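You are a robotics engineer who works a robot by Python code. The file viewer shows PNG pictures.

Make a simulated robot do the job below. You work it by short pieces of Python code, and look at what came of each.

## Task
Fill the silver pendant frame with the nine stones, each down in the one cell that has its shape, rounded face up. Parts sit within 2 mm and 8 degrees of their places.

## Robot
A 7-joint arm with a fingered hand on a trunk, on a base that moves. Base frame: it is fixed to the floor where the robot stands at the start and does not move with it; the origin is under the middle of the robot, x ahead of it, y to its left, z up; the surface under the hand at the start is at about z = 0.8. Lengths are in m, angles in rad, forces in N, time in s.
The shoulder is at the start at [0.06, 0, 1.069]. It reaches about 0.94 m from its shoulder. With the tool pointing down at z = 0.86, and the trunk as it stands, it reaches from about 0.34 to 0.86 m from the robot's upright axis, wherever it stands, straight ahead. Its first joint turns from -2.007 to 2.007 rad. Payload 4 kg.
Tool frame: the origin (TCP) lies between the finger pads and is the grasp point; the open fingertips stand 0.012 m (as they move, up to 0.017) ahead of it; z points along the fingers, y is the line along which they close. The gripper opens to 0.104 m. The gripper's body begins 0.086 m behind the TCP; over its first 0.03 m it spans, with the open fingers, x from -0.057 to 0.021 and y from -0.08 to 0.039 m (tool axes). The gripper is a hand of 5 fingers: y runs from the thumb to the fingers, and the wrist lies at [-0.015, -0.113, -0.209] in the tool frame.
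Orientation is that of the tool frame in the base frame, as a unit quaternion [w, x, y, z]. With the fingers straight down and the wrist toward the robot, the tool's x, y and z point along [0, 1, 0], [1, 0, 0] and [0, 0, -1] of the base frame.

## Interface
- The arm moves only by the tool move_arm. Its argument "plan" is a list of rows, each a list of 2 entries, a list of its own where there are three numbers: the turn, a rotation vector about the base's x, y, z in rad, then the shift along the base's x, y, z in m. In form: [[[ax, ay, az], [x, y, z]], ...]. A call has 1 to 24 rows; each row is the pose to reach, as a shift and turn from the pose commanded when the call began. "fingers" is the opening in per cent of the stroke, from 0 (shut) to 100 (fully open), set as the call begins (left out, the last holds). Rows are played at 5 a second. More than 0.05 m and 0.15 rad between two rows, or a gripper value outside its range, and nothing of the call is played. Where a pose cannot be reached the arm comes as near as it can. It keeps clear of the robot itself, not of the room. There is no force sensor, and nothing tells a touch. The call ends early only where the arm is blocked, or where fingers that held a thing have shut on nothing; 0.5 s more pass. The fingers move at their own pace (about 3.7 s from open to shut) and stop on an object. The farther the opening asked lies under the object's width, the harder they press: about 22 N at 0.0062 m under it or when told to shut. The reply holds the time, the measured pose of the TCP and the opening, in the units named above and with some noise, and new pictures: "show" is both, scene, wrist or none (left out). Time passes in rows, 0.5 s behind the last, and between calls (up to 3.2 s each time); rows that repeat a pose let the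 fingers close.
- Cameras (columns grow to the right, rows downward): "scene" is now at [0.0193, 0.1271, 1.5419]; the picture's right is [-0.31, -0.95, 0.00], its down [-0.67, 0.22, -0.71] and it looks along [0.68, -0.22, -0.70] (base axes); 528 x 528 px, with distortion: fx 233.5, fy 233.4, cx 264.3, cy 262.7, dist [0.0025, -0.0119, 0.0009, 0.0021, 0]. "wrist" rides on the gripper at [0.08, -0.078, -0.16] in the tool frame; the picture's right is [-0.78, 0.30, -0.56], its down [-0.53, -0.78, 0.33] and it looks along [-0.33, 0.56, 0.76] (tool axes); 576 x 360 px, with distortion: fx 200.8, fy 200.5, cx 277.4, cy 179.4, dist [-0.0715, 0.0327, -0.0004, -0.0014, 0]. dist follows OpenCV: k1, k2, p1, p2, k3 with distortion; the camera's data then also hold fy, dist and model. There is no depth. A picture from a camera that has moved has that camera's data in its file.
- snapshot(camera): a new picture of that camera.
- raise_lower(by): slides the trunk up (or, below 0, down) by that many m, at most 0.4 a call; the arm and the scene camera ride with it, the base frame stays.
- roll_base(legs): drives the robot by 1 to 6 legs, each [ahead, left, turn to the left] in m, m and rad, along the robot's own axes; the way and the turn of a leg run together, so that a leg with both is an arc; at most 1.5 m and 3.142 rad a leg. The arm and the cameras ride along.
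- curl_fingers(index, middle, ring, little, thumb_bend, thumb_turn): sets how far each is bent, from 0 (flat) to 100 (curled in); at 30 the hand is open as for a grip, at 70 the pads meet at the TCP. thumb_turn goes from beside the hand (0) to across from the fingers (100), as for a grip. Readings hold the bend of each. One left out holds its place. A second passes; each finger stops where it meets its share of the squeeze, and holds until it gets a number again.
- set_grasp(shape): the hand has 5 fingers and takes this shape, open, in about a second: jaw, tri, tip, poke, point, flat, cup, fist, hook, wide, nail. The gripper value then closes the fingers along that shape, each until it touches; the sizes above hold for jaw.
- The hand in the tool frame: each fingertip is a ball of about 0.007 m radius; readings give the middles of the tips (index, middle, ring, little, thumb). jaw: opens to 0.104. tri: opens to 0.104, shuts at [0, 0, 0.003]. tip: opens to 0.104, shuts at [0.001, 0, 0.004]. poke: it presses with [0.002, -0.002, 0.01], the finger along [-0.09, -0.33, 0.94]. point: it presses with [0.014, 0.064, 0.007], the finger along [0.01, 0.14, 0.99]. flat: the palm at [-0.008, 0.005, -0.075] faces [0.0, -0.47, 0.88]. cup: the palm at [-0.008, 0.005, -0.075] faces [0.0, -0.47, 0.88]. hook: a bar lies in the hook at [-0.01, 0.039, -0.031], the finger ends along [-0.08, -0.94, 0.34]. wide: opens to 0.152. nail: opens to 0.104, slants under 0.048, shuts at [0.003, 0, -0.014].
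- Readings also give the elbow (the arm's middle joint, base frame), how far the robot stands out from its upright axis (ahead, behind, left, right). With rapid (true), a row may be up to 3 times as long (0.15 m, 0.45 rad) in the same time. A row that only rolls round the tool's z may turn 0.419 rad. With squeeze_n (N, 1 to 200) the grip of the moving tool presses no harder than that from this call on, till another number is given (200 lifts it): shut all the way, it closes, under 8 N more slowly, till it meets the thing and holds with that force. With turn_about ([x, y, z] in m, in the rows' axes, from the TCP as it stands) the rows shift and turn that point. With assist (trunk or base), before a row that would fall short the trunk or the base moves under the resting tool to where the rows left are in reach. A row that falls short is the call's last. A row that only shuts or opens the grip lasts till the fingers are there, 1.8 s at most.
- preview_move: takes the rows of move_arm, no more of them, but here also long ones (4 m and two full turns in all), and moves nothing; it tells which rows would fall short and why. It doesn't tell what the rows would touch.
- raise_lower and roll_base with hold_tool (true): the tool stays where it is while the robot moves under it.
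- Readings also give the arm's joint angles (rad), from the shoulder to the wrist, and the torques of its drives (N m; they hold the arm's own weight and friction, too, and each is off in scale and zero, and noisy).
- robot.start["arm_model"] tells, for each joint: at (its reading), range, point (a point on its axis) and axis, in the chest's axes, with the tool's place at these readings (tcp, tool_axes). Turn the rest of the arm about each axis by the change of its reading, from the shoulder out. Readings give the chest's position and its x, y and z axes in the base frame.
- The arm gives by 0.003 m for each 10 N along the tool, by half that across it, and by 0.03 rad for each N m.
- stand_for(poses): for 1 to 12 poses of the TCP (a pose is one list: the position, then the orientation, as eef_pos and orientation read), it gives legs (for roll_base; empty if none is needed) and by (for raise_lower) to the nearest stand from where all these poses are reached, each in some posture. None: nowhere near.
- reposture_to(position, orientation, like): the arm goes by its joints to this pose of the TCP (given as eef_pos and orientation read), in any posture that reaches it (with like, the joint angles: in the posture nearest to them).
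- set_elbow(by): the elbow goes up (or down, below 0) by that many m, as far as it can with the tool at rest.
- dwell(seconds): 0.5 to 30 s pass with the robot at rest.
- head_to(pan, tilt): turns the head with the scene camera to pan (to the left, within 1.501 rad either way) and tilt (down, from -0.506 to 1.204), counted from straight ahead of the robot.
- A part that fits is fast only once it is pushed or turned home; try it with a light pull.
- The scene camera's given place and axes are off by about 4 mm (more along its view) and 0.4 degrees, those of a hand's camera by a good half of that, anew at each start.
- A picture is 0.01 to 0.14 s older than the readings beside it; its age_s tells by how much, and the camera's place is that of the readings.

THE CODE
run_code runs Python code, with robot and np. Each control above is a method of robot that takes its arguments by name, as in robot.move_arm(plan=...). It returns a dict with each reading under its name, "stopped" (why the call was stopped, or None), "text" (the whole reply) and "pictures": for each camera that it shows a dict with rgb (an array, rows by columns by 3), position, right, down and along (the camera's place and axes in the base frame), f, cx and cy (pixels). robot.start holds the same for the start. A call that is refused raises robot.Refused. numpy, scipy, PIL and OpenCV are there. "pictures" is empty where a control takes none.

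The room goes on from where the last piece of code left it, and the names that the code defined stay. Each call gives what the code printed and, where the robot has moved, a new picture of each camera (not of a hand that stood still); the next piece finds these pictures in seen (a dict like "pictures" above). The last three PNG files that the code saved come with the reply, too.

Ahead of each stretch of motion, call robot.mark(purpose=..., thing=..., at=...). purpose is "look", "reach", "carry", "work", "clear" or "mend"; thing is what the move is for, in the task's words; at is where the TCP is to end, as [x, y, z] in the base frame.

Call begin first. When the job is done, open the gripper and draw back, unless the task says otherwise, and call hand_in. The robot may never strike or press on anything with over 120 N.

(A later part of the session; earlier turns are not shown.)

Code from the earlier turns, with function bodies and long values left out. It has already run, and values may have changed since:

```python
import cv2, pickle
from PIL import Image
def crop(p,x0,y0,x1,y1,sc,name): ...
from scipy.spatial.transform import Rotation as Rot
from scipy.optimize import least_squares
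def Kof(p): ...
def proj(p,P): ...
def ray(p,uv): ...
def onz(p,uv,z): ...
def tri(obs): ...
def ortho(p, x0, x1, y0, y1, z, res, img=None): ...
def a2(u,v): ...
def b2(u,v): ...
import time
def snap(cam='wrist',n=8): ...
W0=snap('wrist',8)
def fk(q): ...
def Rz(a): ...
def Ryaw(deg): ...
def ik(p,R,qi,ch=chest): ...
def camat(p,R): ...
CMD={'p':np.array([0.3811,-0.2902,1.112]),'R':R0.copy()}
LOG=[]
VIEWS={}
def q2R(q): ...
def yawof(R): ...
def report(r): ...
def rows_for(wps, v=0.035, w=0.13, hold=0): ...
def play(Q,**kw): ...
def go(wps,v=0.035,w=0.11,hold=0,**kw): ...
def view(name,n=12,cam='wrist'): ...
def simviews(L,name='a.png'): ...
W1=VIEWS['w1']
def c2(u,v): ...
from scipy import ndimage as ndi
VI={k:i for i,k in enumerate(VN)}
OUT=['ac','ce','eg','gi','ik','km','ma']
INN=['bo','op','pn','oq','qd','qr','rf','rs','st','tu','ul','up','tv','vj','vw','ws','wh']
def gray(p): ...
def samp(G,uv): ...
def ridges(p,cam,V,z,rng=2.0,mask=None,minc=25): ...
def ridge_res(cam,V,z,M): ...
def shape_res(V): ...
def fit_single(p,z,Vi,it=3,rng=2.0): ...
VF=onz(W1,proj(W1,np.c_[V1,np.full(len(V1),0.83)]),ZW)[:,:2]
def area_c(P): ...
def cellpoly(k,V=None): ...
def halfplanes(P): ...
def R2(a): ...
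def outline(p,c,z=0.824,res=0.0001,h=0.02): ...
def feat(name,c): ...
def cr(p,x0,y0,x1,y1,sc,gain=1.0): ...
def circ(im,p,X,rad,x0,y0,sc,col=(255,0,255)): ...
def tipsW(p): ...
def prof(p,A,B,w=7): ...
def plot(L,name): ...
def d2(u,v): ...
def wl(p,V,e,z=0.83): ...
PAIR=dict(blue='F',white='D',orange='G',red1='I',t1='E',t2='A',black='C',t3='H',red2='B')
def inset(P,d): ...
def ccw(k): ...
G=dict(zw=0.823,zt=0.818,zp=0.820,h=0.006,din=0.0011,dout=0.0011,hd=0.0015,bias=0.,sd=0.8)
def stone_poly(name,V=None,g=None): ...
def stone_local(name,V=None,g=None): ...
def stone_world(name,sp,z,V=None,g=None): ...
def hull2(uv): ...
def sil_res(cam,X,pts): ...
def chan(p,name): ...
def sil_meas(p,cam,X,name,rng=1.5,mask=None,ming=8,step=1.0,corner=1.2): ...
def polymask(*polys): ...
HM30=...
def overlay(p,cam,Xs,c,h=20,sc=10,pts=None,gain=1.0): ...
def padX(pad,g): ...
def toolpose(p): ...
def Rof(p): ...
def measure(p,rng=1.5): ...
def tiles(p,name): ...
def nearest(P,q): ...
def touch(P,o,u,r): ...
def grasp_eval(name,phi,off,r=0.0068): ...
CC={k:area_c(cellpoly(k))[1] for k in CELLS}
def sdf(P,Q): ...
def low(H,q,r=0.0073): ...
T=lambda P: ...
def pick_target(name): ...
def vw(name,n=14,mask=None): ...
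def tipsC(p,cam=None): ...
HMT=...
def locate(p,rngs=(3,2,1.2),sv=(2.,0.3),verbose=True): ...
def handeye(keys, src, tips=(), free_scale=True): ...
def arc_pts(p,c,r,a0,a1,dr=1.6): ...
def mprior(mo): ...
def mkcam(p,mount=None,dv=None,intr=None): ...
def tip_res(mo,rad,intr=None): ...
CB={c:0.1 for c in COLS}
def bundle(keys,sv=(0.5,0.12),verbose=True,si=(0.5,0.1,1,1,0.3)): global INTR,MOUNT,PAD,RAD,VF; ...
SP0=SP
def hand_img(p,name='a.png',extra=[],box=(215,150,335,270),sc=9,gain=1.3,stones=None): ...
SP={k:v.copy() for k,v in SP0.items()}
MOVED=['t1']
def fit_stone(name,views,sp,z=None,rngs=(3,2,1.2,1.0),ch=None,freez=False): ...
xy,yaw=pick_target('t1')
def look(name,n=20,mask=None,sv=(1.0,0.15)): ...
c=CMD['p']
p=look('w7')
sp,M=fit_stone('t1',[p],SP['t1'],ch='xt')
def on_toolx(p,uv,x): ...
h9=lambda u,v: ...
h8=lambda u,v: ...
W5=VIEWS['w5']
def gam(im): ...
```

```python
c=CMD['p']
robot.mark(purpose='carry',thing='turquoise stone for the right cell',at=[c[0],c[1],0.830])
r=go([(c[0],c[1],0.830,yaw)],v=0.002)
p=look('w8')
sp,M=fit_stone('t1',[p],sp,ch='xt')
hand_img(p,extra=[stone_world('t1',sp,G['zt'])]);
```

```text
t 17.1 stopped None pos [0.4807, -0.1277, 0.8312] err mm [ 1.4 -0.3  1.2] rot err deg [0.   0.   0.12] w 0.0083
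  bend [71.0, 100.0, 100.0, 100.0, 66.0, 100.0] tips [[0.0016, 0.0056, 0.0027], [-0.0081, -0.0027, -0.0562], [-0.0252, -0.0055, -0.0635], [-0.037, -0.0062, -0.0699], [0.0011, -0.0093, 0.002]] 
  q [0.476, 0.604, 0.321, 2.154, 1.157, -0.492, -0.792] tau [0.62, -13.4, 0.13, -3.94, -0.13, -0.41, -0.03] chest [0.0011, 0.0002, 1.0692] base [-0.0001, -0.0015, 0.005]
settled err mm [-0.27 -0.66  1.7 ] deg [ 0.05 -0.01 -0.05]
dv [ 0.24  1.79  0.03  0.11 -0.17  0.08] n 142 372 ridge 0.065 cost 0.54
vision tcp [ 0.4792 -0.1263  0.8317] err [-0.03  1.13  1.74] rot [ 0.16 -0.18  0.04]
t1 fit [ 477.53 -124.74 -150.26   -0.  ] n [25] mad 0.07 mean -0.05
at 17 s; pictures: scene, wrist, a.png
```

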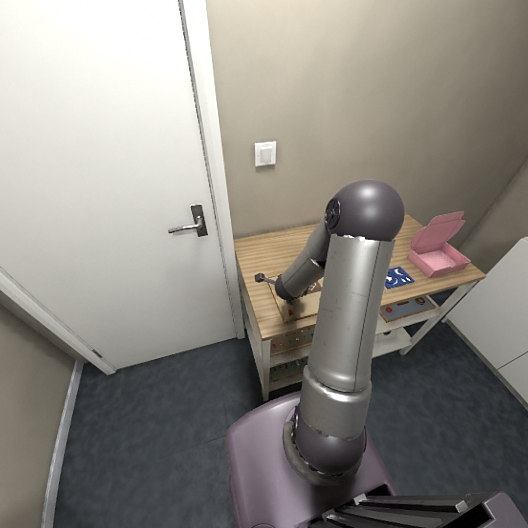

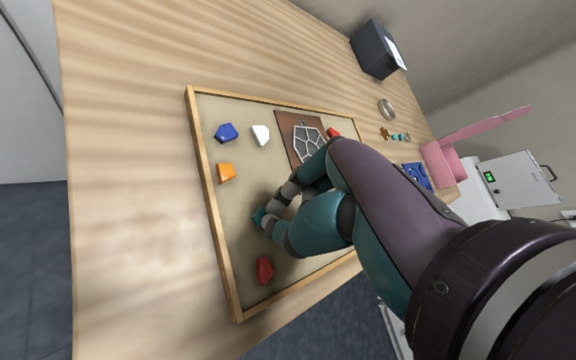

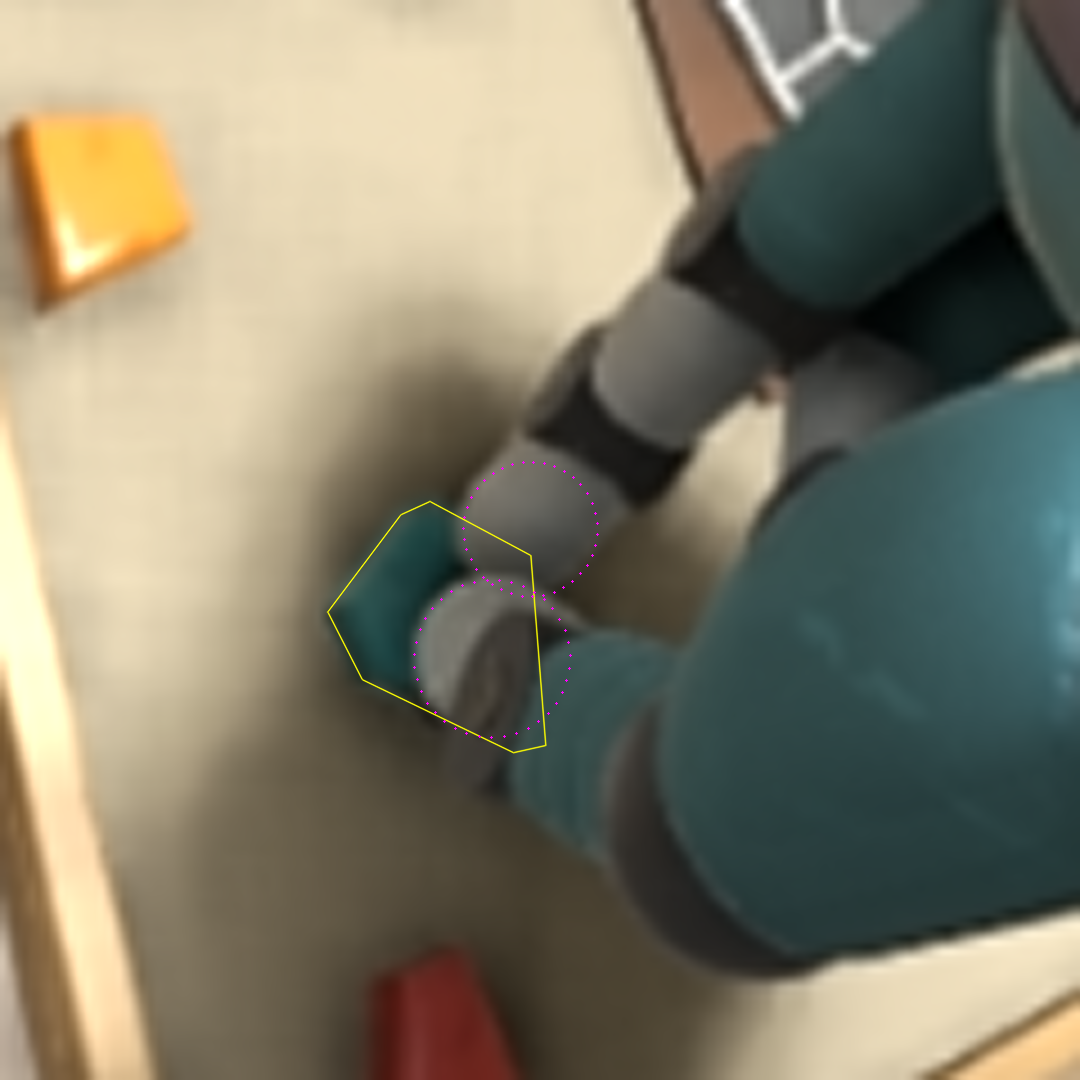

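```python
SP['t1']=np.array([0.4776,-0.1248,-152.]); xy,yaw=pick_target('t1')
u=np.array([np.cos(np.radians(yaw)),np.sin(np.radians(yaw))]); tx=np.array([-u[1],u[0]])
tg=xy-0.0025*tx-[-0.0002,0.0011]
robot.mark(purpose='mend',thing='turquoise stone for the right cell',at=[tg[0],tg[1],0.807])
r=go([(tg[0],tg[1],0.840,yaw)],v=0.008)
r=robot.set_grasp(shape='nail')
Q=rows_for([(tg[0],tg[1],0.8095,yaw)],v=0.005); Q=np.vstack([[np.r_[CMD['p'],np.radians(CMD['yaw'])]+[0,0,-0.0004*i,0] for i in range(1,8)],Q[1:]])
r=play(Q,fingers=30)
p=look('w9',mask=HM30)
sp,M=fit_stone('t1',[p],SP['t1'],ch='xt')
hand_img(p,extra=[stone_world('t1',sp,G['zt'])]);
```

```text
STOPPED time: 18.1
eef_pos: [0.4788, -0.1285, 0.8404]
orientation: [-0.002, 0.907, 0.421, -0.001]
width: 0.0
shape: tip
bend: [67.0, 93.0, 95.0, 96.0, 70.0, 100.0]
fingertips: [[0.0015, 0.0049, 0.0053], [-0.0083, -0.0034, -0.0472], [-0.0246, -0.0066, -0.0555], [-0.0369, -0.009, -0.0615], [-0.0001, -0.0072, 0.0027]]
joint angles: [0.483, 0.567, 0.312, 2.166, 1.173, -0.457, -0.833]
joint torques: [0.22, -13.34, 0.81, -3.53, -0.25, -0.48, 0.06]
elbow: [0.2244, -0.0897, 1.366]
joints allow a turn about the tool's z of: [5.585, -4.189]
trunk travel left (down, up): [-0.649, 0.341]
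robot x, y, heading: [-0.0001, -0.0015, 0.005]
stands out: [0.521, 0.276, 0.276, 0.276]
chest position: [0.0011, 0.0002, 1.0692]
chest axes: [[1.0, 0.0, -0.0013], [0.0, 1.0, -0.0002], [0.0013, 0.0002, 1.0]]
head pan, tilt: [-0.316, 0.78]
stopped in row 2: the held thing left the tool; the commanded pose is now the measured one
t 18.1 stopped stopped in row 2: the held thing left the tool; the commanded pose is now the measured one pos [0.4788, -0.1285, 0.8404] err mm [ 1.8 -0.   0.4] rot err deg [ 0.16  0.2  -0.2 ] w 0.0
  bend [67.0, 93.0, 95.0, 96.0, 70.0, 100.0] tips [[0.0015, 0.0049, 0.0053], [-0.0083, -0.0034, -0.0472], [-0.0246, -0.0066, -0.0555], [-0.0369, -0.009, -0.0615], [-0.0001, -0.0072, 0.0027]] 
  q [0.483, 0.567, 0.312, 2.166, 1.173, -0.457, -0.833] tau [0.22, -13.34, 0.81, -3.53, -0.25, -0.48, 0.06] chest [0.0011, 0.0002, 1.0692] base [-0.0001, -0.0015, 0.005]
t 23.2 stopped None pos [0.4771, -0.1291, 0.8102] err mm [ 0.1 -0.6  0.7] rot err deg [ 0.16  0.2  -0.2 ] w 0.0317
  bend [70.0, 93.0, 95.0, 96.0, 50.0, 100.0] tips [[0.0016, 0.0227, -0.0146], [-0.0074, -0.0039, -0.0473], [-0.0251, -0.0067, -0.0554], [-0.036, -0.0077, -0.0616], [0.001, -0.0235, -0.0154]] 
  q [0.504, 0.67, 0.332, 2.157, 1.016, -0.52, -0.696] tau [0.57, -13.39, 1.27, -3.01, -0.3, -0.68, 0.09] chest [0.0012, 0.0001, 1.0692] base [-0.0001, -0.0015, 0.005]
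settled err mm [-0.38  0.34  0.19] deg [ 0.06  0.01 -0.18]
dv [-0.51 -0.32  1.64  0.05  0.07  0.08] n 114 338 ridge 0.076 cost 0.47
vision tcp [ 0.4761 -0.1284  0.8113] err [-0.89  0.02  1.83] rot [ 0.11  0.08 -0.1 ]
t1 fit [ 477.85 -125.43 -150.42   -0.  ] n [53] mad 0.07 mean -0.07
at 23 s; pictures: scene, wrist, a.png
```

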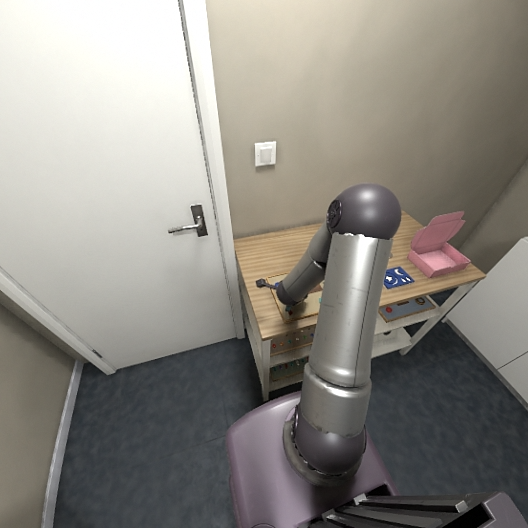

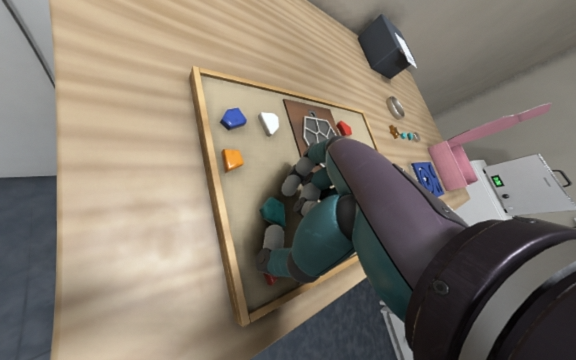

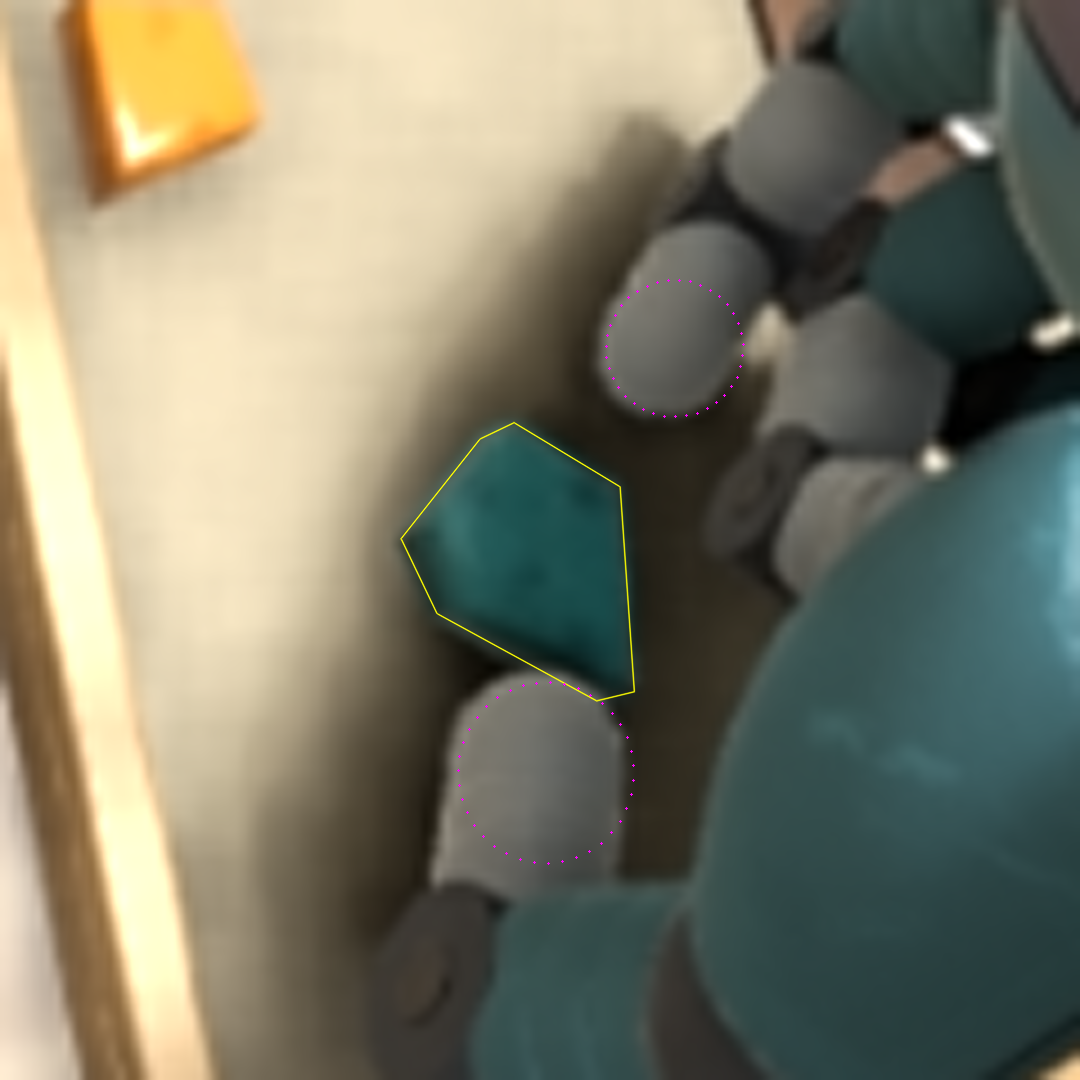

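```python
class Stop(Exception): pass
def play(Q,**kw):
    r=None
    for i in range(0,len(Q),24):
        ch=Q[i:i+24]
        plan=[[[0,0,float(q[3]-np.radians(CMD['yaw']))],[float(x) for x in q[:3]-CMD['p']]] for q in ch]
        r=robot.move_arm(plan=plan,**kw); kw={}
        CMD['p']=ch[-1,:3].copy(); CMD['yaw']=float(np.degrees(ch[-1,3])); CMD['R']=Ryaw(CMD['yaw'])
        LOG.append({k:v for k,v in r.items() if k!='pictures'})
        if r['stopped']:
            print('STOPPED',r['text'])
            if 'measured one' in r['stopped']:
                CMD['p']=np.array(r['eef_pos']); CMD['yaw']=float(yawof(q2R(r['orientation']))); CMD['R']=Ryaw(CMD['yaw'])
            raise Stop()
    report(r); return r
SP['t1']=sp; c=CMD['p']
r=go([(c[0]+0.001,c[1]+0.0008,0.8037,yaw+1.5)],v=0.003)
p=look('w10',mask=HM30)
sp,M=fit_stone('t1',[p],SP['t1'],ch='xt')
hand_img(p,extra=[stone_world('t1',sp,G['zt'])]);
```

```text
t 24.2 stopped None pos [0.4782, -0.127, 0.8058] err mm [0.2 0.7 2.1] rot err deg [ 0.16  0.2  -0.32] w 0.0326
  bend [70.0, 93.0, 95.0, 96.0, 50.0, 100.0] tips [[0.0016, 0.0227, -0.0146], [-0.0074, -0.0039, -0.0473], [-0.0251, -0.0067, -0.0554], [-0.036, -0.0077, -0.0616], [0.0019, -0.0235, -0.0144]] 
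  q [0.51, 0.688, 0.335, 2.154, 0.977, -0.522, -0.686] tau [0.8, -12.63, 1.03, -2.63, -0.17, -0.53, 0.04] chest [0.0012, 0.0001, 1.0692] base [-0.0001, -0.0015, 0.005]
settled err mm [ 0.98  0.27 -0.05] deg [ 0.16  0.17 -0.24]
dv [-1.56  0.58  2.1  -0.04  0.05  0.  ] n 103 329 ridge 0.051 cost 0.45
vision tcp [ 0.4774 -0.1268  0.8058] err [-0.58  0.85  2.06] rot [ 0.12  0.22 -0.24]
t1 fit [ 477.71 -125.38 -149.42    0.  ] n [40] mad 0.08 mean -0.01
at 24 s; pictures: scene, wrist, a.png
```

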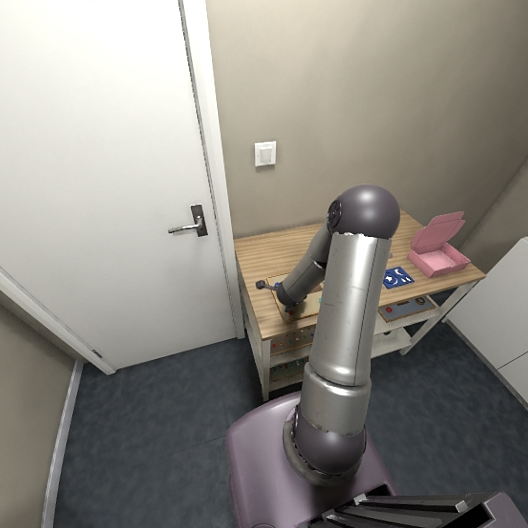

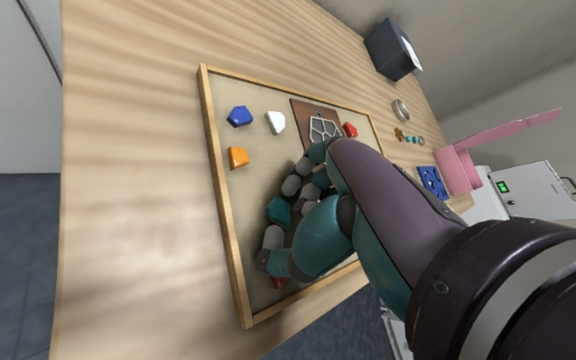

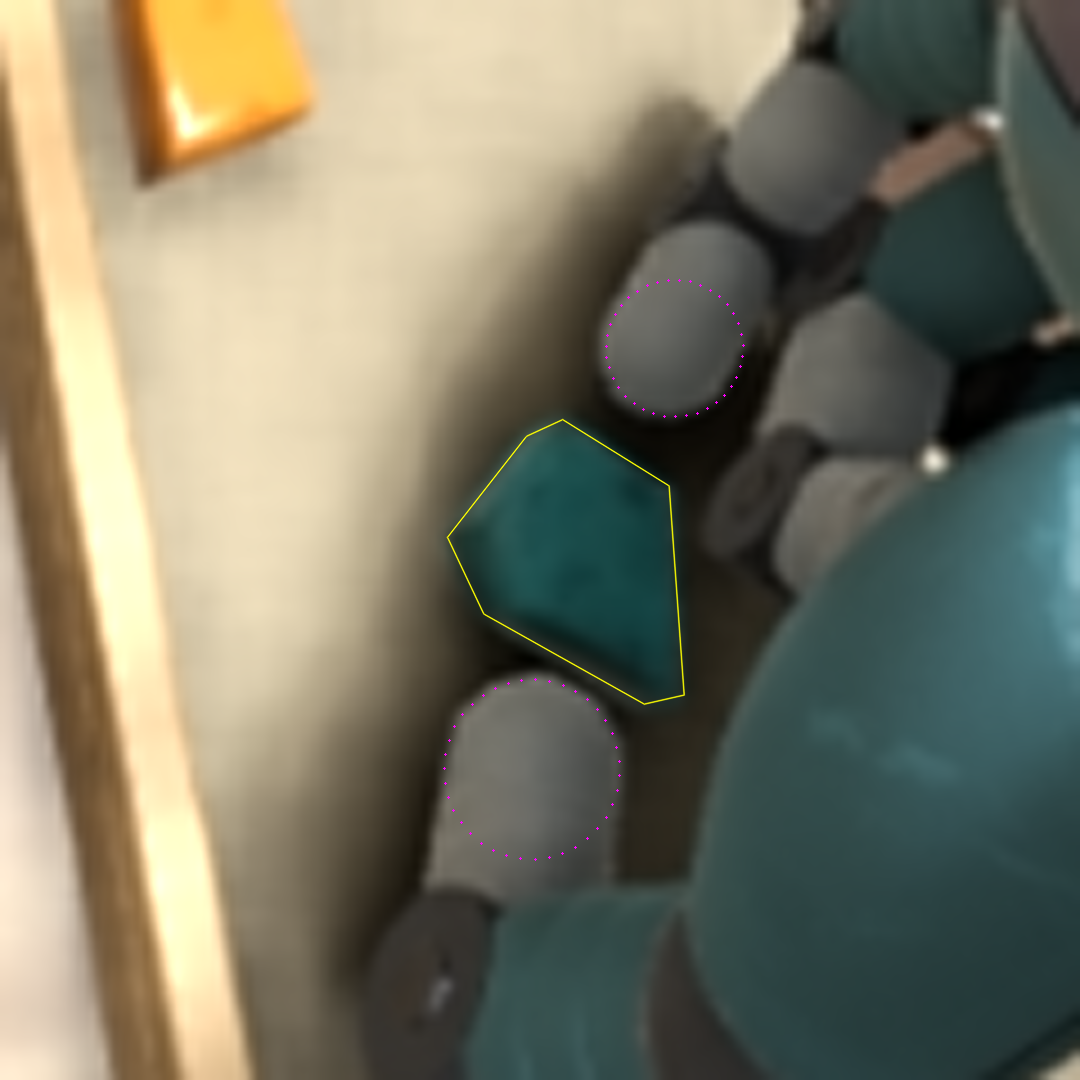

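```python
def stay(n=1,**kw): return play(np.array([np.r_[CMD['p'],np.radians(CMD['yaw'])]]*n),**kw)
r=stay(1,fingers=0,squeeze_n=5)
def handmask(p,grow=1.5):
    cam=mkcam(p); tp=np.array(p['read']['fingertips']); m=np.zeros((360,576),np.uint8)
    def ball(X,rad):
        X=cam['t']+cam['Rt']@X; d=X-cam['position']; d/=np.linalg.norm(d); a=np.cross(d,[0.3,0.2,1]); a/=np.linalg.norm(a); b=np.cross(d,a); t=np.linspace(0,2*np.pi,30)[:,None]
        return proj(cam,X+rad*(np.cos(t)*a+np.sin(t)*b))
    g=grow*1e-3
    for A,ra,B,rb in((tp[0],.007,tp[0]+[0,.014,-.007],.0085),(tp[0]+[0,.014,-.007],.0085,tp[0]+[0,.03,-.021],.011),(tp[4],.0078,tp[4]+[0,-.021,-.01],.0095),(tp[4]+[0,-.021,-.01],.011,np.array([-.003,-.04,-.05]),.012)):
        cv2.fillPoly(m,[np.round(hull2(np.vstack([ball(A,ra+g),ball(B,rb+g)]))*16).astype(np.int32)],1,cv2.LINE_8,4)
    return (m>0)|polymask([(335,132),(310,142),(303,185),(292,198),(291,214),(296,222),(288,245),(288,280),(305,288),(350,262),(400,330),(410,360),(576,360),(576,210),(470,215),(400,150)])
def look(name,n=20,sv=(1.2,0.15)):
    p=vw(name,n); p['mask']=handmask(p); locate(p,sv=sv); cam=mkcam(p)
    print('vision tcp',cam['t'].round(4),'err',np.round((cam['t']-CMD['p'])*1e3,2),'rot',np.round(np.degrees(Rot.from_matrix(cam['Rt']@CMD['R'].T).as_rotvec()),2)); return p
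p=look('w11')
sp,M=fit_stone('t1',[p],sp,ch='xt')
hand_img(p,extra=[stone_world('t1',sp,G['zt'])]);
```

```text
t 25.9 stopped None pos [0.4778, -0.1291, 0.8053] err mm [-0.2 -1.4  1.6] rot err deg [ 0.16  0.2  -0.32] w 0.0147
  bend [73.0, 97.0, 99.0, 100.0, 50.0, 100.0] tips [[0.0031, 0.0141, -0.0143], [-0.0081, -0.0028, -0.0532], [-0.0254, -0.0067, -0.061], [-0.0368, -0.0078, -0.0669], [0.003, -0.0157, -0.0148]] 
  q [0.511, 0.688, 0.337, 2.155, 0.972, -0.522, -0.682] tau [-0.63, -12.51, 1.18, -3.28, -0.13, -0.22, -0.03] chest [0.0009, 0.0001, 1.0692] base [-0.0001, -0.0015, 0.005]
settled err mm [-0.66 -0.44  2.56] deg [ 0.05  0.18 -0.24]
dv [-0.59  0.51  0.08 -0.03  0.01  0.02] n 119 344 ridge 0.061 cost 0.45
vision tcp [ 0.4767 -0.1276  0.8063] err [-1.25  0.07  2.64] rot [ 0.02  0.19 -0.22]
t1 fit [ 477.45 -125.24 -150.79   -0.  ] n [44] mad 0.11 mean -0.08
at 26 s; pictures: scene, wrist, a.png
```

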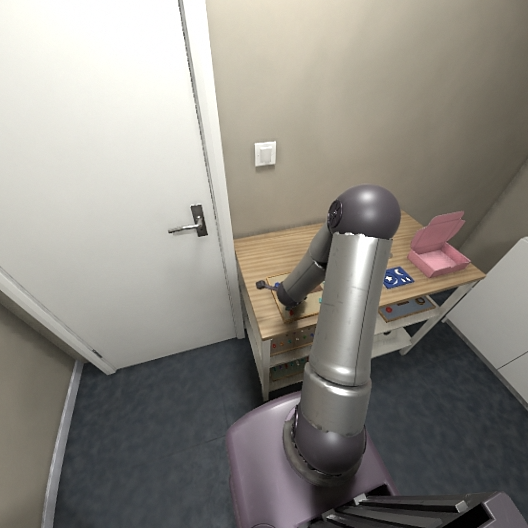

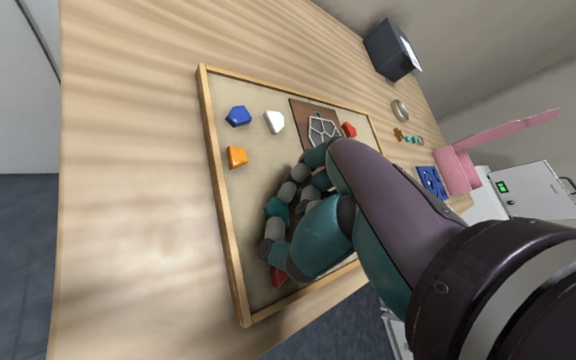

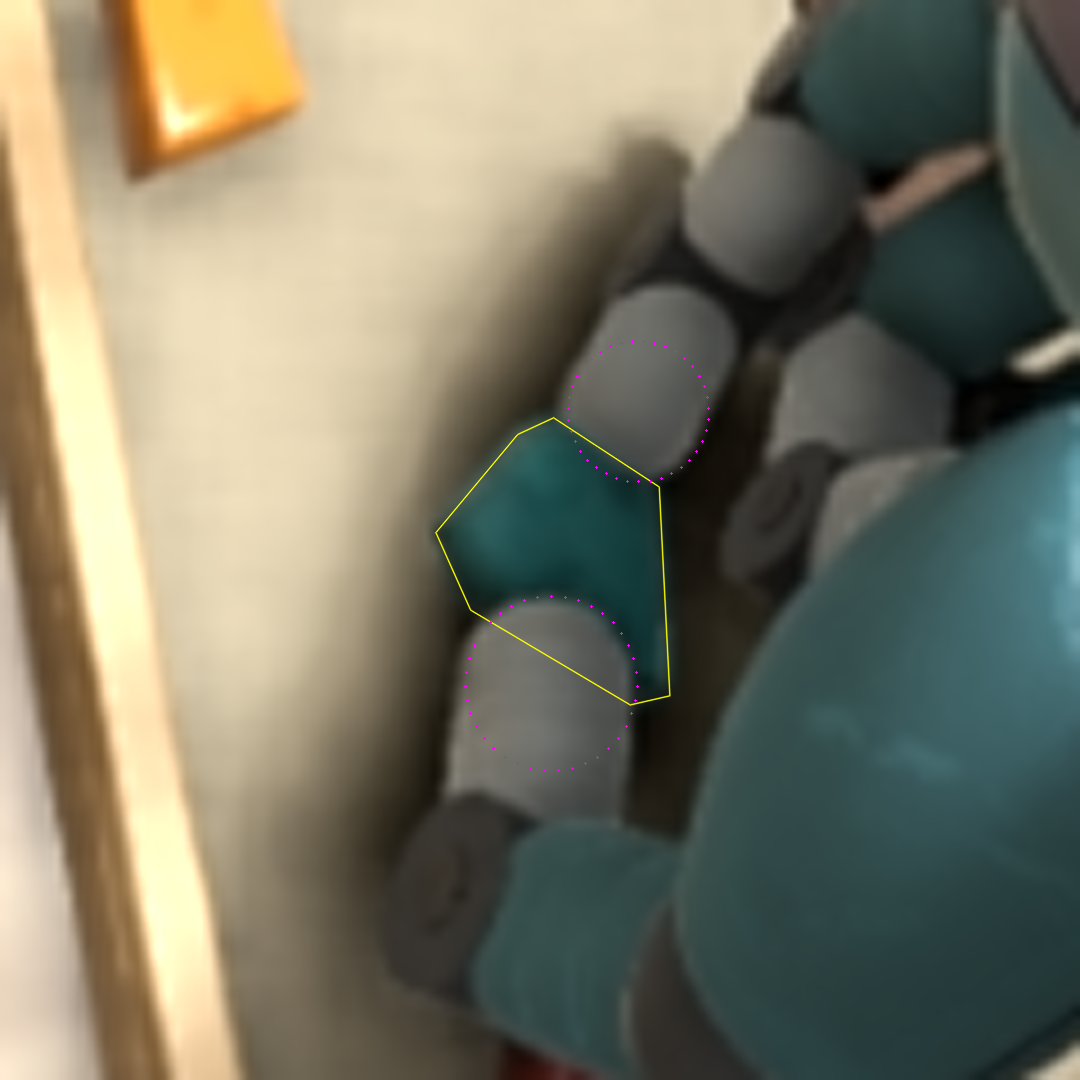

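```python
def inhand_from(p,name,sp,z):
    cam=mkcam(p); return dict(name=name,t=cam['Rt'].T@(np.r_[sp[:2],z]-cam['t']),R=cam['Rt'].T@Rz(np.radians(sp[2])),tips=np.array(p['read']['fingertips'])[[0,4]])
def held_world(p,H):
    cam=mkcam(p); return cam['t']+cam['Rt']@H['t'],cam['Rt']@H['R']
def held_X(p,H): t,R=held_world(p,H); return stone_local(H['name'])@R.T+t
def fit_held(p,H,ch=None,sz=0.3,stilt=1.5,rngs=(2,1.2,1.0),verbose=True):
    name=H['name']; ch=ch or 'x'+name; cam=mkcam(p); L=stone_local(name); cz=np.array([0,0,0.004])
    def mk(x):
        dR=Rot.from_rotvec(np.radians(x[3:])).as_matrix(); h=dict(H); h['R']=dR@H['R']; h['t']=H['t']+x[:3]*1e-3+H['R']@cz-h['R']@cz; return h
    x=np.zeros(6)
    for rng in rngs:
        M=sil_meas(p,cam,held_X(p,mk(x)),ch,rng,p['mask'],ming=4)
        res=lambda x:sil_res(cam,held_X(p,mk(x)),M)-CB.get(ch.rstrip('123'),0)
        r=least_squares(lambda x:np.r_[res(x)/0.35,x/[2,2,sz,stilt,stilt,5]],x,loss='soft_l1'); x=r.x
    if verbose: print('in-hand change (tool axes)',x.round(2),'n',len(M),'mad',np.median(abs(res(x))).round(2))
    h=mk(x); h['M']=M; return h
H0=inhand_from(p,'t1',sp,G['zt']); print(H0['t'])
c=CMD['p']
robot.mark(purpose='carry',thing='turquoise stone for the right cell',at=[CC['E'][0],CC['E'][1],0.811])
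r=go([(c[0],c[1],0.812,CMD['yaw'])],v=0.004)
p=look('w12'); H=fit_held(p,H0)
hand_img(p,extra=[held_X(p,H0)]);
```

```text
[ 0.00228843 -0.00090105 -0.00516662]
t 26.8 stopped None pos [0.4781, -0.1274, 0.8124] err mm [0.1 0.3 0.4] rot err deg [ 0.16  0.2  -0.32] w 0.0144
  bend [73.0, 100.0, 100.0, 100.0, 50.0, 100.0] tips [[0.0037, 0.0141, -0.0128], [-0.0074, -0.0016, -0.0573], [-0.0253, -0.0062, -0.0638], [-0.0366, -0.0063, -0.0689], [0.003, -0.0157, -0.0148]] 
  q [0.503, 0.665, 0.33, 2.157, 1.002, -0.506, -0.707] tau [-0.23, -14.19, 0.63, -3.54, -0.11, -0.52, -0.01] chest [0.0012, 0.0002, 1.0692] base [-0.0001, -0.0015, 0.005]
settled err mm [-0.06 -0.52  0.22] deg [ 0.03  0.14 -0.26]
dv [-0.59  1.25  0.65  0.08  0.13  0.06] n 106 320 ridge 0.056 cost 0.46
vision tcp [ 0.4773 -0.1269  0.8129] err [-0.65  0.73  0.87] rot [ 0.11  0.27 -0.2 ]
in-hand change (tool axes) [ 0.31  0.02 -0.04 -0.11 -0.9  -1.3 ] n 42 mad 0.08
at 27 s; pictures: scene, wrist, a.png
```

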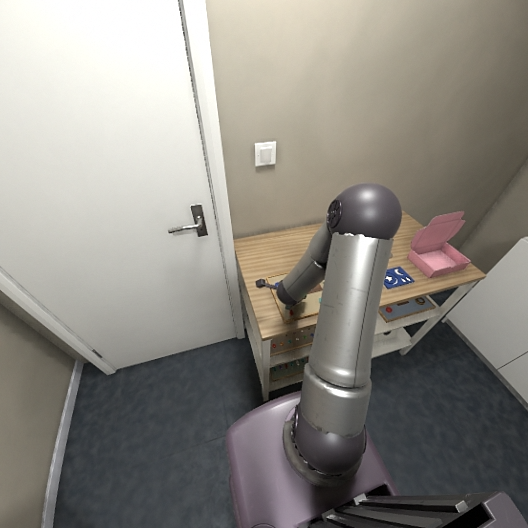

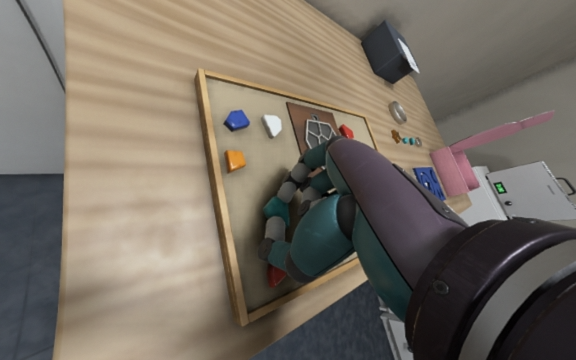

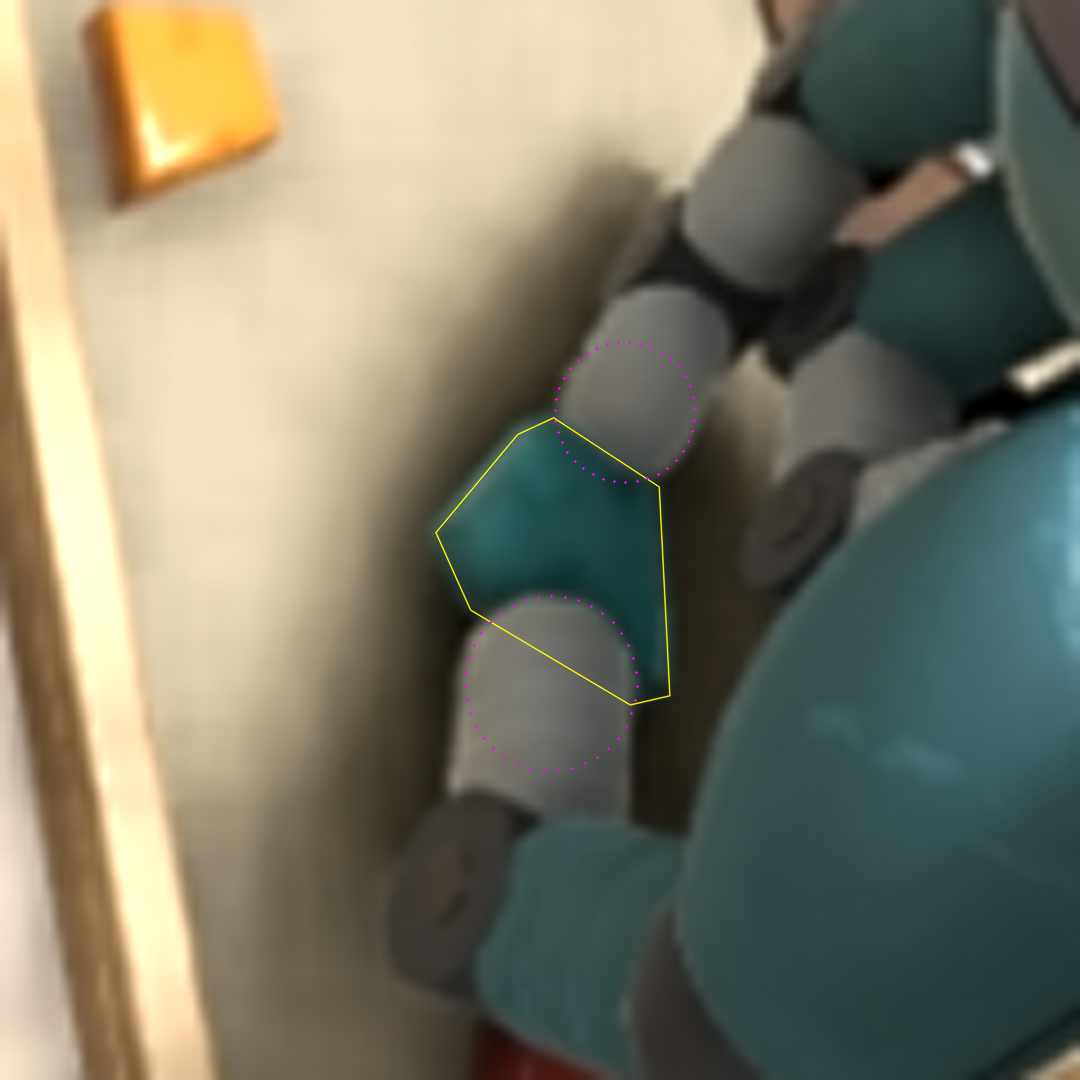

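```python
def place_cmd(p,H,dz):
    # commanded pose that brings the held stone over its cell, bottom dz over the wall tops
    t,R=held_world(p,H); th=np.degrees(np.arctan2(R[1,0]-R[0,1],R[0,0]+R[1,1])); cam=mkcam(p)
    goal=np.r_[CC[PAIR[H['name']]],G['zw']+dz]; tcp=goal-Rz(np.radians(-th))@(t-cam['t'])
    print('stone off cell mm',np.round((t-np.r_[goal[:2],G['zw']])*1e3,2),'turn',round(th,2),'tilt',np.degrees(R[:2,2]).round(1))
    return np.r_[p['cmd'][0]+tcp-cam['t'],p['cmd'][1]-th]
def prev(Q):
    plan=[[[0,0,float(q[3]-np.radians(CMD['yaw']))],[float(x) for x in q[:3]-CMD['p']]] for q in Q[:24]]
    print(len(Q),robot.preview_move(plan=plan)['text'][:200])
T=place_cmd(p,H,0.0035); print(T)
c=np.r_[CMD['p'],CMD['yaw']]
def arc(T,zc=0.828,v=0.02,w=0.115,a=0.06,b=0.96):
    c=np.r_[CMD['p'],CMD['yaw']]; A=c+a*(T-c); B=c+b*(T-c); A[2]=zc-0.002; B[2]=zc
    return rows_for([np.r_[A,0.008],np.r_[B,v],np.r_[T,0.007]],v,w)
Q=arc(T,0.826,w=0.125); prev(Q)
```

```text
stone off cell mm [-76.59 126.09   0.88] turn -149.46 tilt [0.5 0.7]
[  0.55753817  -0.24952895   0.81461582 110.95672905]
23 every row is in reach
fingertips at the last pose, as now bent (base frame): [[0.551, -0.237, 0.828], [0.566, -0.248, 0.872], [0.584, -0.246, 0.879], [0.595, -0.242, 0.884], [0.561, -0.266, 0.831]]
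at 27 s; pictures: scene, wrist
```

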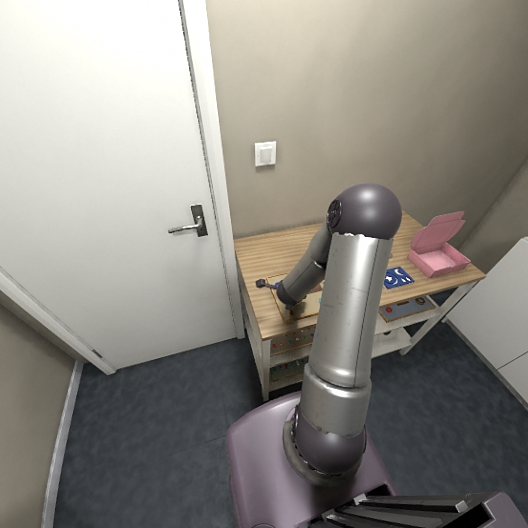

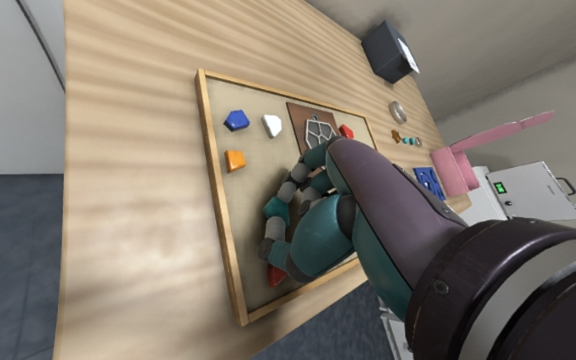

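```python
r=play(Q)
def dil(X,cam,g=2):
    m=np.zeros((360,576),np.uint8); cv2.fillPoly(m,[np.round(hull2(proj(cam,X))*16).astype(np.int32)],1,cv2.LINE_8,4)
    return cv2.dilate(m,cv2.getStructuringElement(cv2.MORPH_ELLIPSE,(2*g+1,2*g+1)))>0
PLACED={}
def coarse(p):
    # search the xy shift that lays the wall model on the bright lines
    cam=mkcam(p,None,np.zeros(6)); P=np.vstack([np.linspace(VF[VI[e[0]]],VF[VI[e[1]]],int(np.linalg.norm(VF[VI[e[0]]]-VF[VI[e[1]]])/0.001)) for e in OUT+INN]); P=np.c_[P,np.full(len(P),G['zw'])]
    g=np.log(p['f32'].min(2)+10); g=ndi.gaussian_filter(g,0.7)-ndi.gaussian_filter(g,2); g[p['fmask']]=0; best=(-9,)
    for dx in np.arange(-7,7.1,0.5):
        for dy in np.arange(-7,7.1,0.5):
            uv=proj(cam,P-[dx*1e-3,dy*1e-3,0]); best=max(best,(ndi.map_coordinates(g,[uv[:,1],uv[:,0]],order=1).mean(),dx,dy))
    p['dv']=np.r_[best[1:],0,0,0,0]
def look(name,n=20,sv=(1.2,0.15),H=None,co=False):
    p=vw(name,n); p['mask']=handmask(p); cam=mkcam(p); fm=p['mask'].copy()
    if H is not None: fm|=dil(held_X(p,H),cam)
    for k,(sp,z) in PLACED.items(): fm|=dil(stone_world(k,sp,z),cam,1)
    p['fmask']=fm
    if co: coarse(p); print(p['dv'])
    locate(p,sv=sv); cam=mkcam(p)
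    print('vision tcp',cam['t'].round(4),'err',np.round((cam['t']-CMD['p'])*1e3,2),'rot',np.round(np.degrees(Rot.from_matrix(cam['Rt']@CMD['R'].T).as_rotvec()),2)); return p
def hand_img(p,name='a.png',extra=[],box=(215,150,335,270),sc=9,gain=1.3,pts=None,g=0.65):
    cam=mkcam(p); im=(255*(cr(p,*box,sc,gain)/255.)**g).astype(np.uint8); x0,y0=box[:2]
    T=lambda uv:np.round(((uv-[x0,y0]+.5)*sc-.5)*16).astype(np.int32)
    for X in extra: cv2.polylines(im,[T(hull2(proj(cam,X)))],True,(255,255,0),1,cv2.LINE_AA,4)
    for e in OUT+INN: cv2.polylines(im,[T(proj(cam,np.c_[VF[[VI[e[0]],VI[e[1]]]],[G['zw']]*2]))],False,(255,0,255),1,cv2.LINE_AA,4)
    if pts is not None:
        for q in T(pts): cv2.circle(im,tuple(q.tolist()),24,(0,255,0),-1,cv2.LINE_AA,4)
    Image.fromarray(im).save(name); return im
p=look('w13',H=H,co=True,sv=(3,0.3)); H=fit_held(p,H); T=place_cmd(p,H,0.001)
hand_img(p,extra=[held_X(p,H)],pts=H['M']);
```

```text
t 32.5 stopped None pos [0.5582, -0.2509, 0.8145] err mm [ 0.7 -1.4 -0.1] rot err deg [-0.13  0.09 -0.34] w 0.0147
  bend [73.0, 100.0, 100.0, 100.0, 50.0, 100.0] tips [[0.0033, 0.0139, -0.0135], [-0.0074, -0.0016, -0.0573], [-0.025, -0.0046, -0.0639], [-0.0366, -0.0063, -0.0689], [0.003, -0.0157, -0.0148]] 
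  q [0.841, 1.395, 0.859, 0.731, -0.394, 1.672, -2.265] tau [0.13, -22.55, 3.91, -4.09, 0.77, 0.49, 0.09] chest [0.003, -0.0011, 1.0704] base [-0.0001, -0.0015, 0.005]
settled err mm [-1.36 -1.42 -1.1 ] deg [-0.2   0.16 -0.28]
[1.5 1.  0.  0.  0.  0. ]
dv [ 1.32 -0.26  1.75 -0.24  0.11  0.28] n 151 550 ridge 0.071 cost 0.77
vision tcp [ 0.5575 -0.2512  0.8153] err [-0.04 -1.68  0.65] rot [-0.44  0.27  0.  ]
in-hand change (tool axes) [-0.33  0.02 -0.01  0.31 -0.32  3.75] n 34 mad 0.06
stone off cell mm [ 0.99 -2.29  3.31] turn -3.54 tilt [-0.8  0.1]
at 33 s; pictures: scene, wrist, a.png
```

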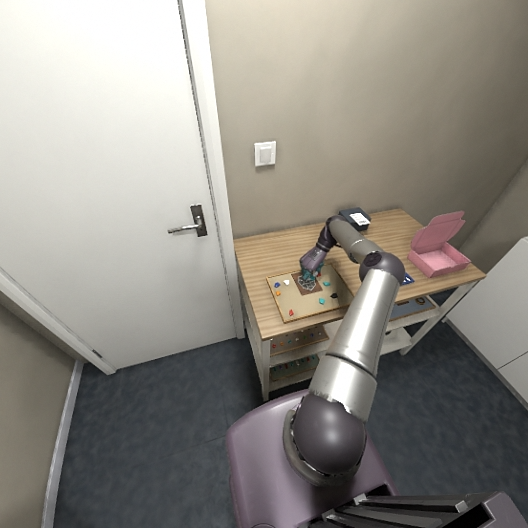

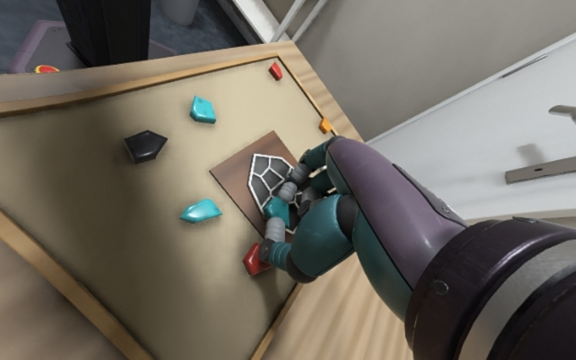

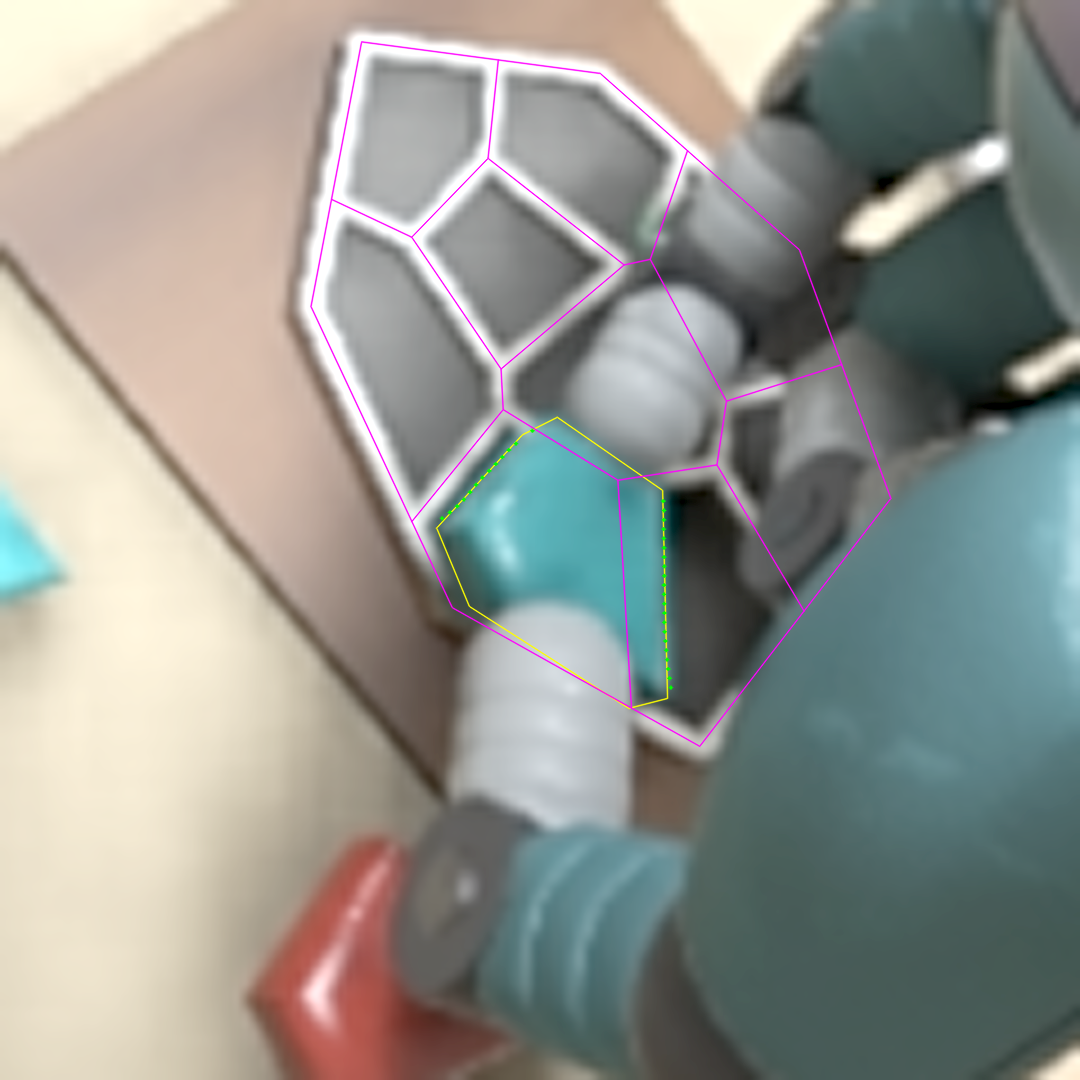

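```python
for k in('w9','w10'): VIEWS[k]['mask']=handmask(VIEWS[k])
KEYS=['w0','w1','w2','w3','w4','w5','w9','w12','w13']
t0=time.time()
for it in range(2):
    for k in KEYS:
        SPs=SP; SP=SP0; measure(VIEWS[k],1.2); SP=SPs
    bundle(KEYS,sv=(0.8,0.1),verbose=it==1)
for k in PAIR:
    if k not in MOVED: SP[k]=SP0[k].copy()
print(time.time()-t0)
p=VIEWS['w13']; tiles(p,'b.png')
a=[gam(cr(VIEWS[k],255,188,300,238,12,g_)) for k,g_ in(('w11',2.2),('w12',2.2),('w13',1.2))]
Image.fromarray(np.hstack(a)).save('a.png')
```

```text
w0 dv [ 0.42  0.53 -0.21  0.04 -0.02  0.02] read-cam [0. 0. 0.] ridge 341 0.07 pad 47 0.24 {'blue': 0.08, 'white': 0.26, 'orange': 0.15, 'red1': 0.16, 't1': 0.33, 't2': 0.23, 'black': 0.23, 't3': 0.05, 'red2': 0.04}
w1 dv [-0.49 -1.31 -1.04  0.01 -0.15 -0.11] read-cam [-0.2 -0.1  0.5] ridge 344 0.06 pad 132 0.15 {'blue': 0.07, 'white': 0.08, 'orange': 0.19, 't1': 0.1, 't2': 0.06, 'black': 0.16, 't3': 0.17, 'red2': 0.09}
w2 dv [ 0.81  0.44 -0.23 -0.07 -0.06 -0.05] read-cam [ 2.1 -0.3  1. ] ridge 327 0.05 pad 72 0.1 {'blue': 0.09, 'white': 0.17, 'orange': 0.1, 'red1': 0.06, 't1': 0.18, 't2': 0.09, 'black': 0.27, 'red2': 0.14}
w3 dv [-0.57  0.86  0.29 -0.01 -0.02  0.08] read-cam [1.4 0.4 0.1] ridge 328 0.05 pad 64 0.1 {'blue': 0.07, 'white': 0.24, 'orange': 0.15, 'red1': 0.05, 'red2': 0.06}
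w4 dv [-0.92 -0.15 -0.11 -0.02  0.03  0.08] read-cam [-0.  -1.   0.4] ridge 303 0.05 pad 68 0.14 {'blue': 0.07, 'white': 0.16, 'orange': 0.18, 'red1': 0.08, 'red2': 0.08}
w5 dv [ 0.15 -0.52  0.5  -0.05 -0.04 -0.08] read-cam [-0.5 -2.1  0.3] ridge 144 0.07 pad 38 0.07 {'blue': 0.08, 'white': 0.16, 'orange': 0.19, 'red1': 0.32, 'red2': 0.11}
w9 dv [ 0.22 -0.32  0.57 -0.05  0.04  0.02] read-cam [ 0.5 -1.   0.5] ridge 131 0.07 pad 39 0.04 {'blue': 0.06, 'white': 0.15, 'orange': 0.13, 'red1': 0.32, 'red2': 0.04}
w12 dv [ 0.07  1.39 -0.43 -0.02  0.03 -0.01] read-cam [0.2 0.8 0.2] ridge 107 0.04 pad 36 0.06 {'blue': 0.06, 'white': 0.14, 'orange': 0.11, 'red2': 0.08}
w13 dv [ 1.38  0.22  1.14 -0.01  0.01  0.1 ] read-cam [2.  0.1 1. ] ridge 150 0.05 pad 62 0.21 {'orange': 0.05, 'red1': 0.91, 't2': 0.1, 'black': 0.27, 't3': 0.09, 'red2': 0.18}
mount [-2.34  3.38  8.78  0.75  0.1   0.49] [0.52 0.43 0.73 0.11 0.08 0.15] intr [-0.64  0.1  -1.92  0.71  0.31] [0.21 0.08 0.46 0.27 0.11] rad [6.81 7.92] cb [-0.04  0.01 -0.02 -0.01  0.15 -0.27]
{'zw': 0.81729, 'zt': 0.81163, 'zp': 0.8128, 'h': 0.00649, 'din': 0.00112, 'dout': 0.00163, 'hd': 0.0015, 'bias': 0.35432, 'sd': 0.8} [0.69 0.7  0.71 0.1  0.04 0.05 0.09]
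pad [ 0.5498 -0.2284 -1.8466  0.115   0.0899] cost 462.9538217387913
{'blue': [0.572, -0.1085, -87.4799], 'white': [0.5707, -0.1501, -74.6218], 'orange': [0.5304, -0.097, 91.4389], 'red1': [0.4361, -0.1082, 63.0195], 't1': [0.4675, -0.1879, -151.5136], 't2': [0.4443, -0.24, 65.7515], 'black': [0.4518, -0.298, -77.3298], 't3': [0.5132, -0.2994, 83.3162], 'red2': [0.5719, -0.2898, 106.1286]}
tips [0.75, 0.03, 0.02, 0.42, 0.08, -0.04, 0.19, -0.28, -0.52]
16.70409321784973
at 33 s; pictures: b.png, a.png
```

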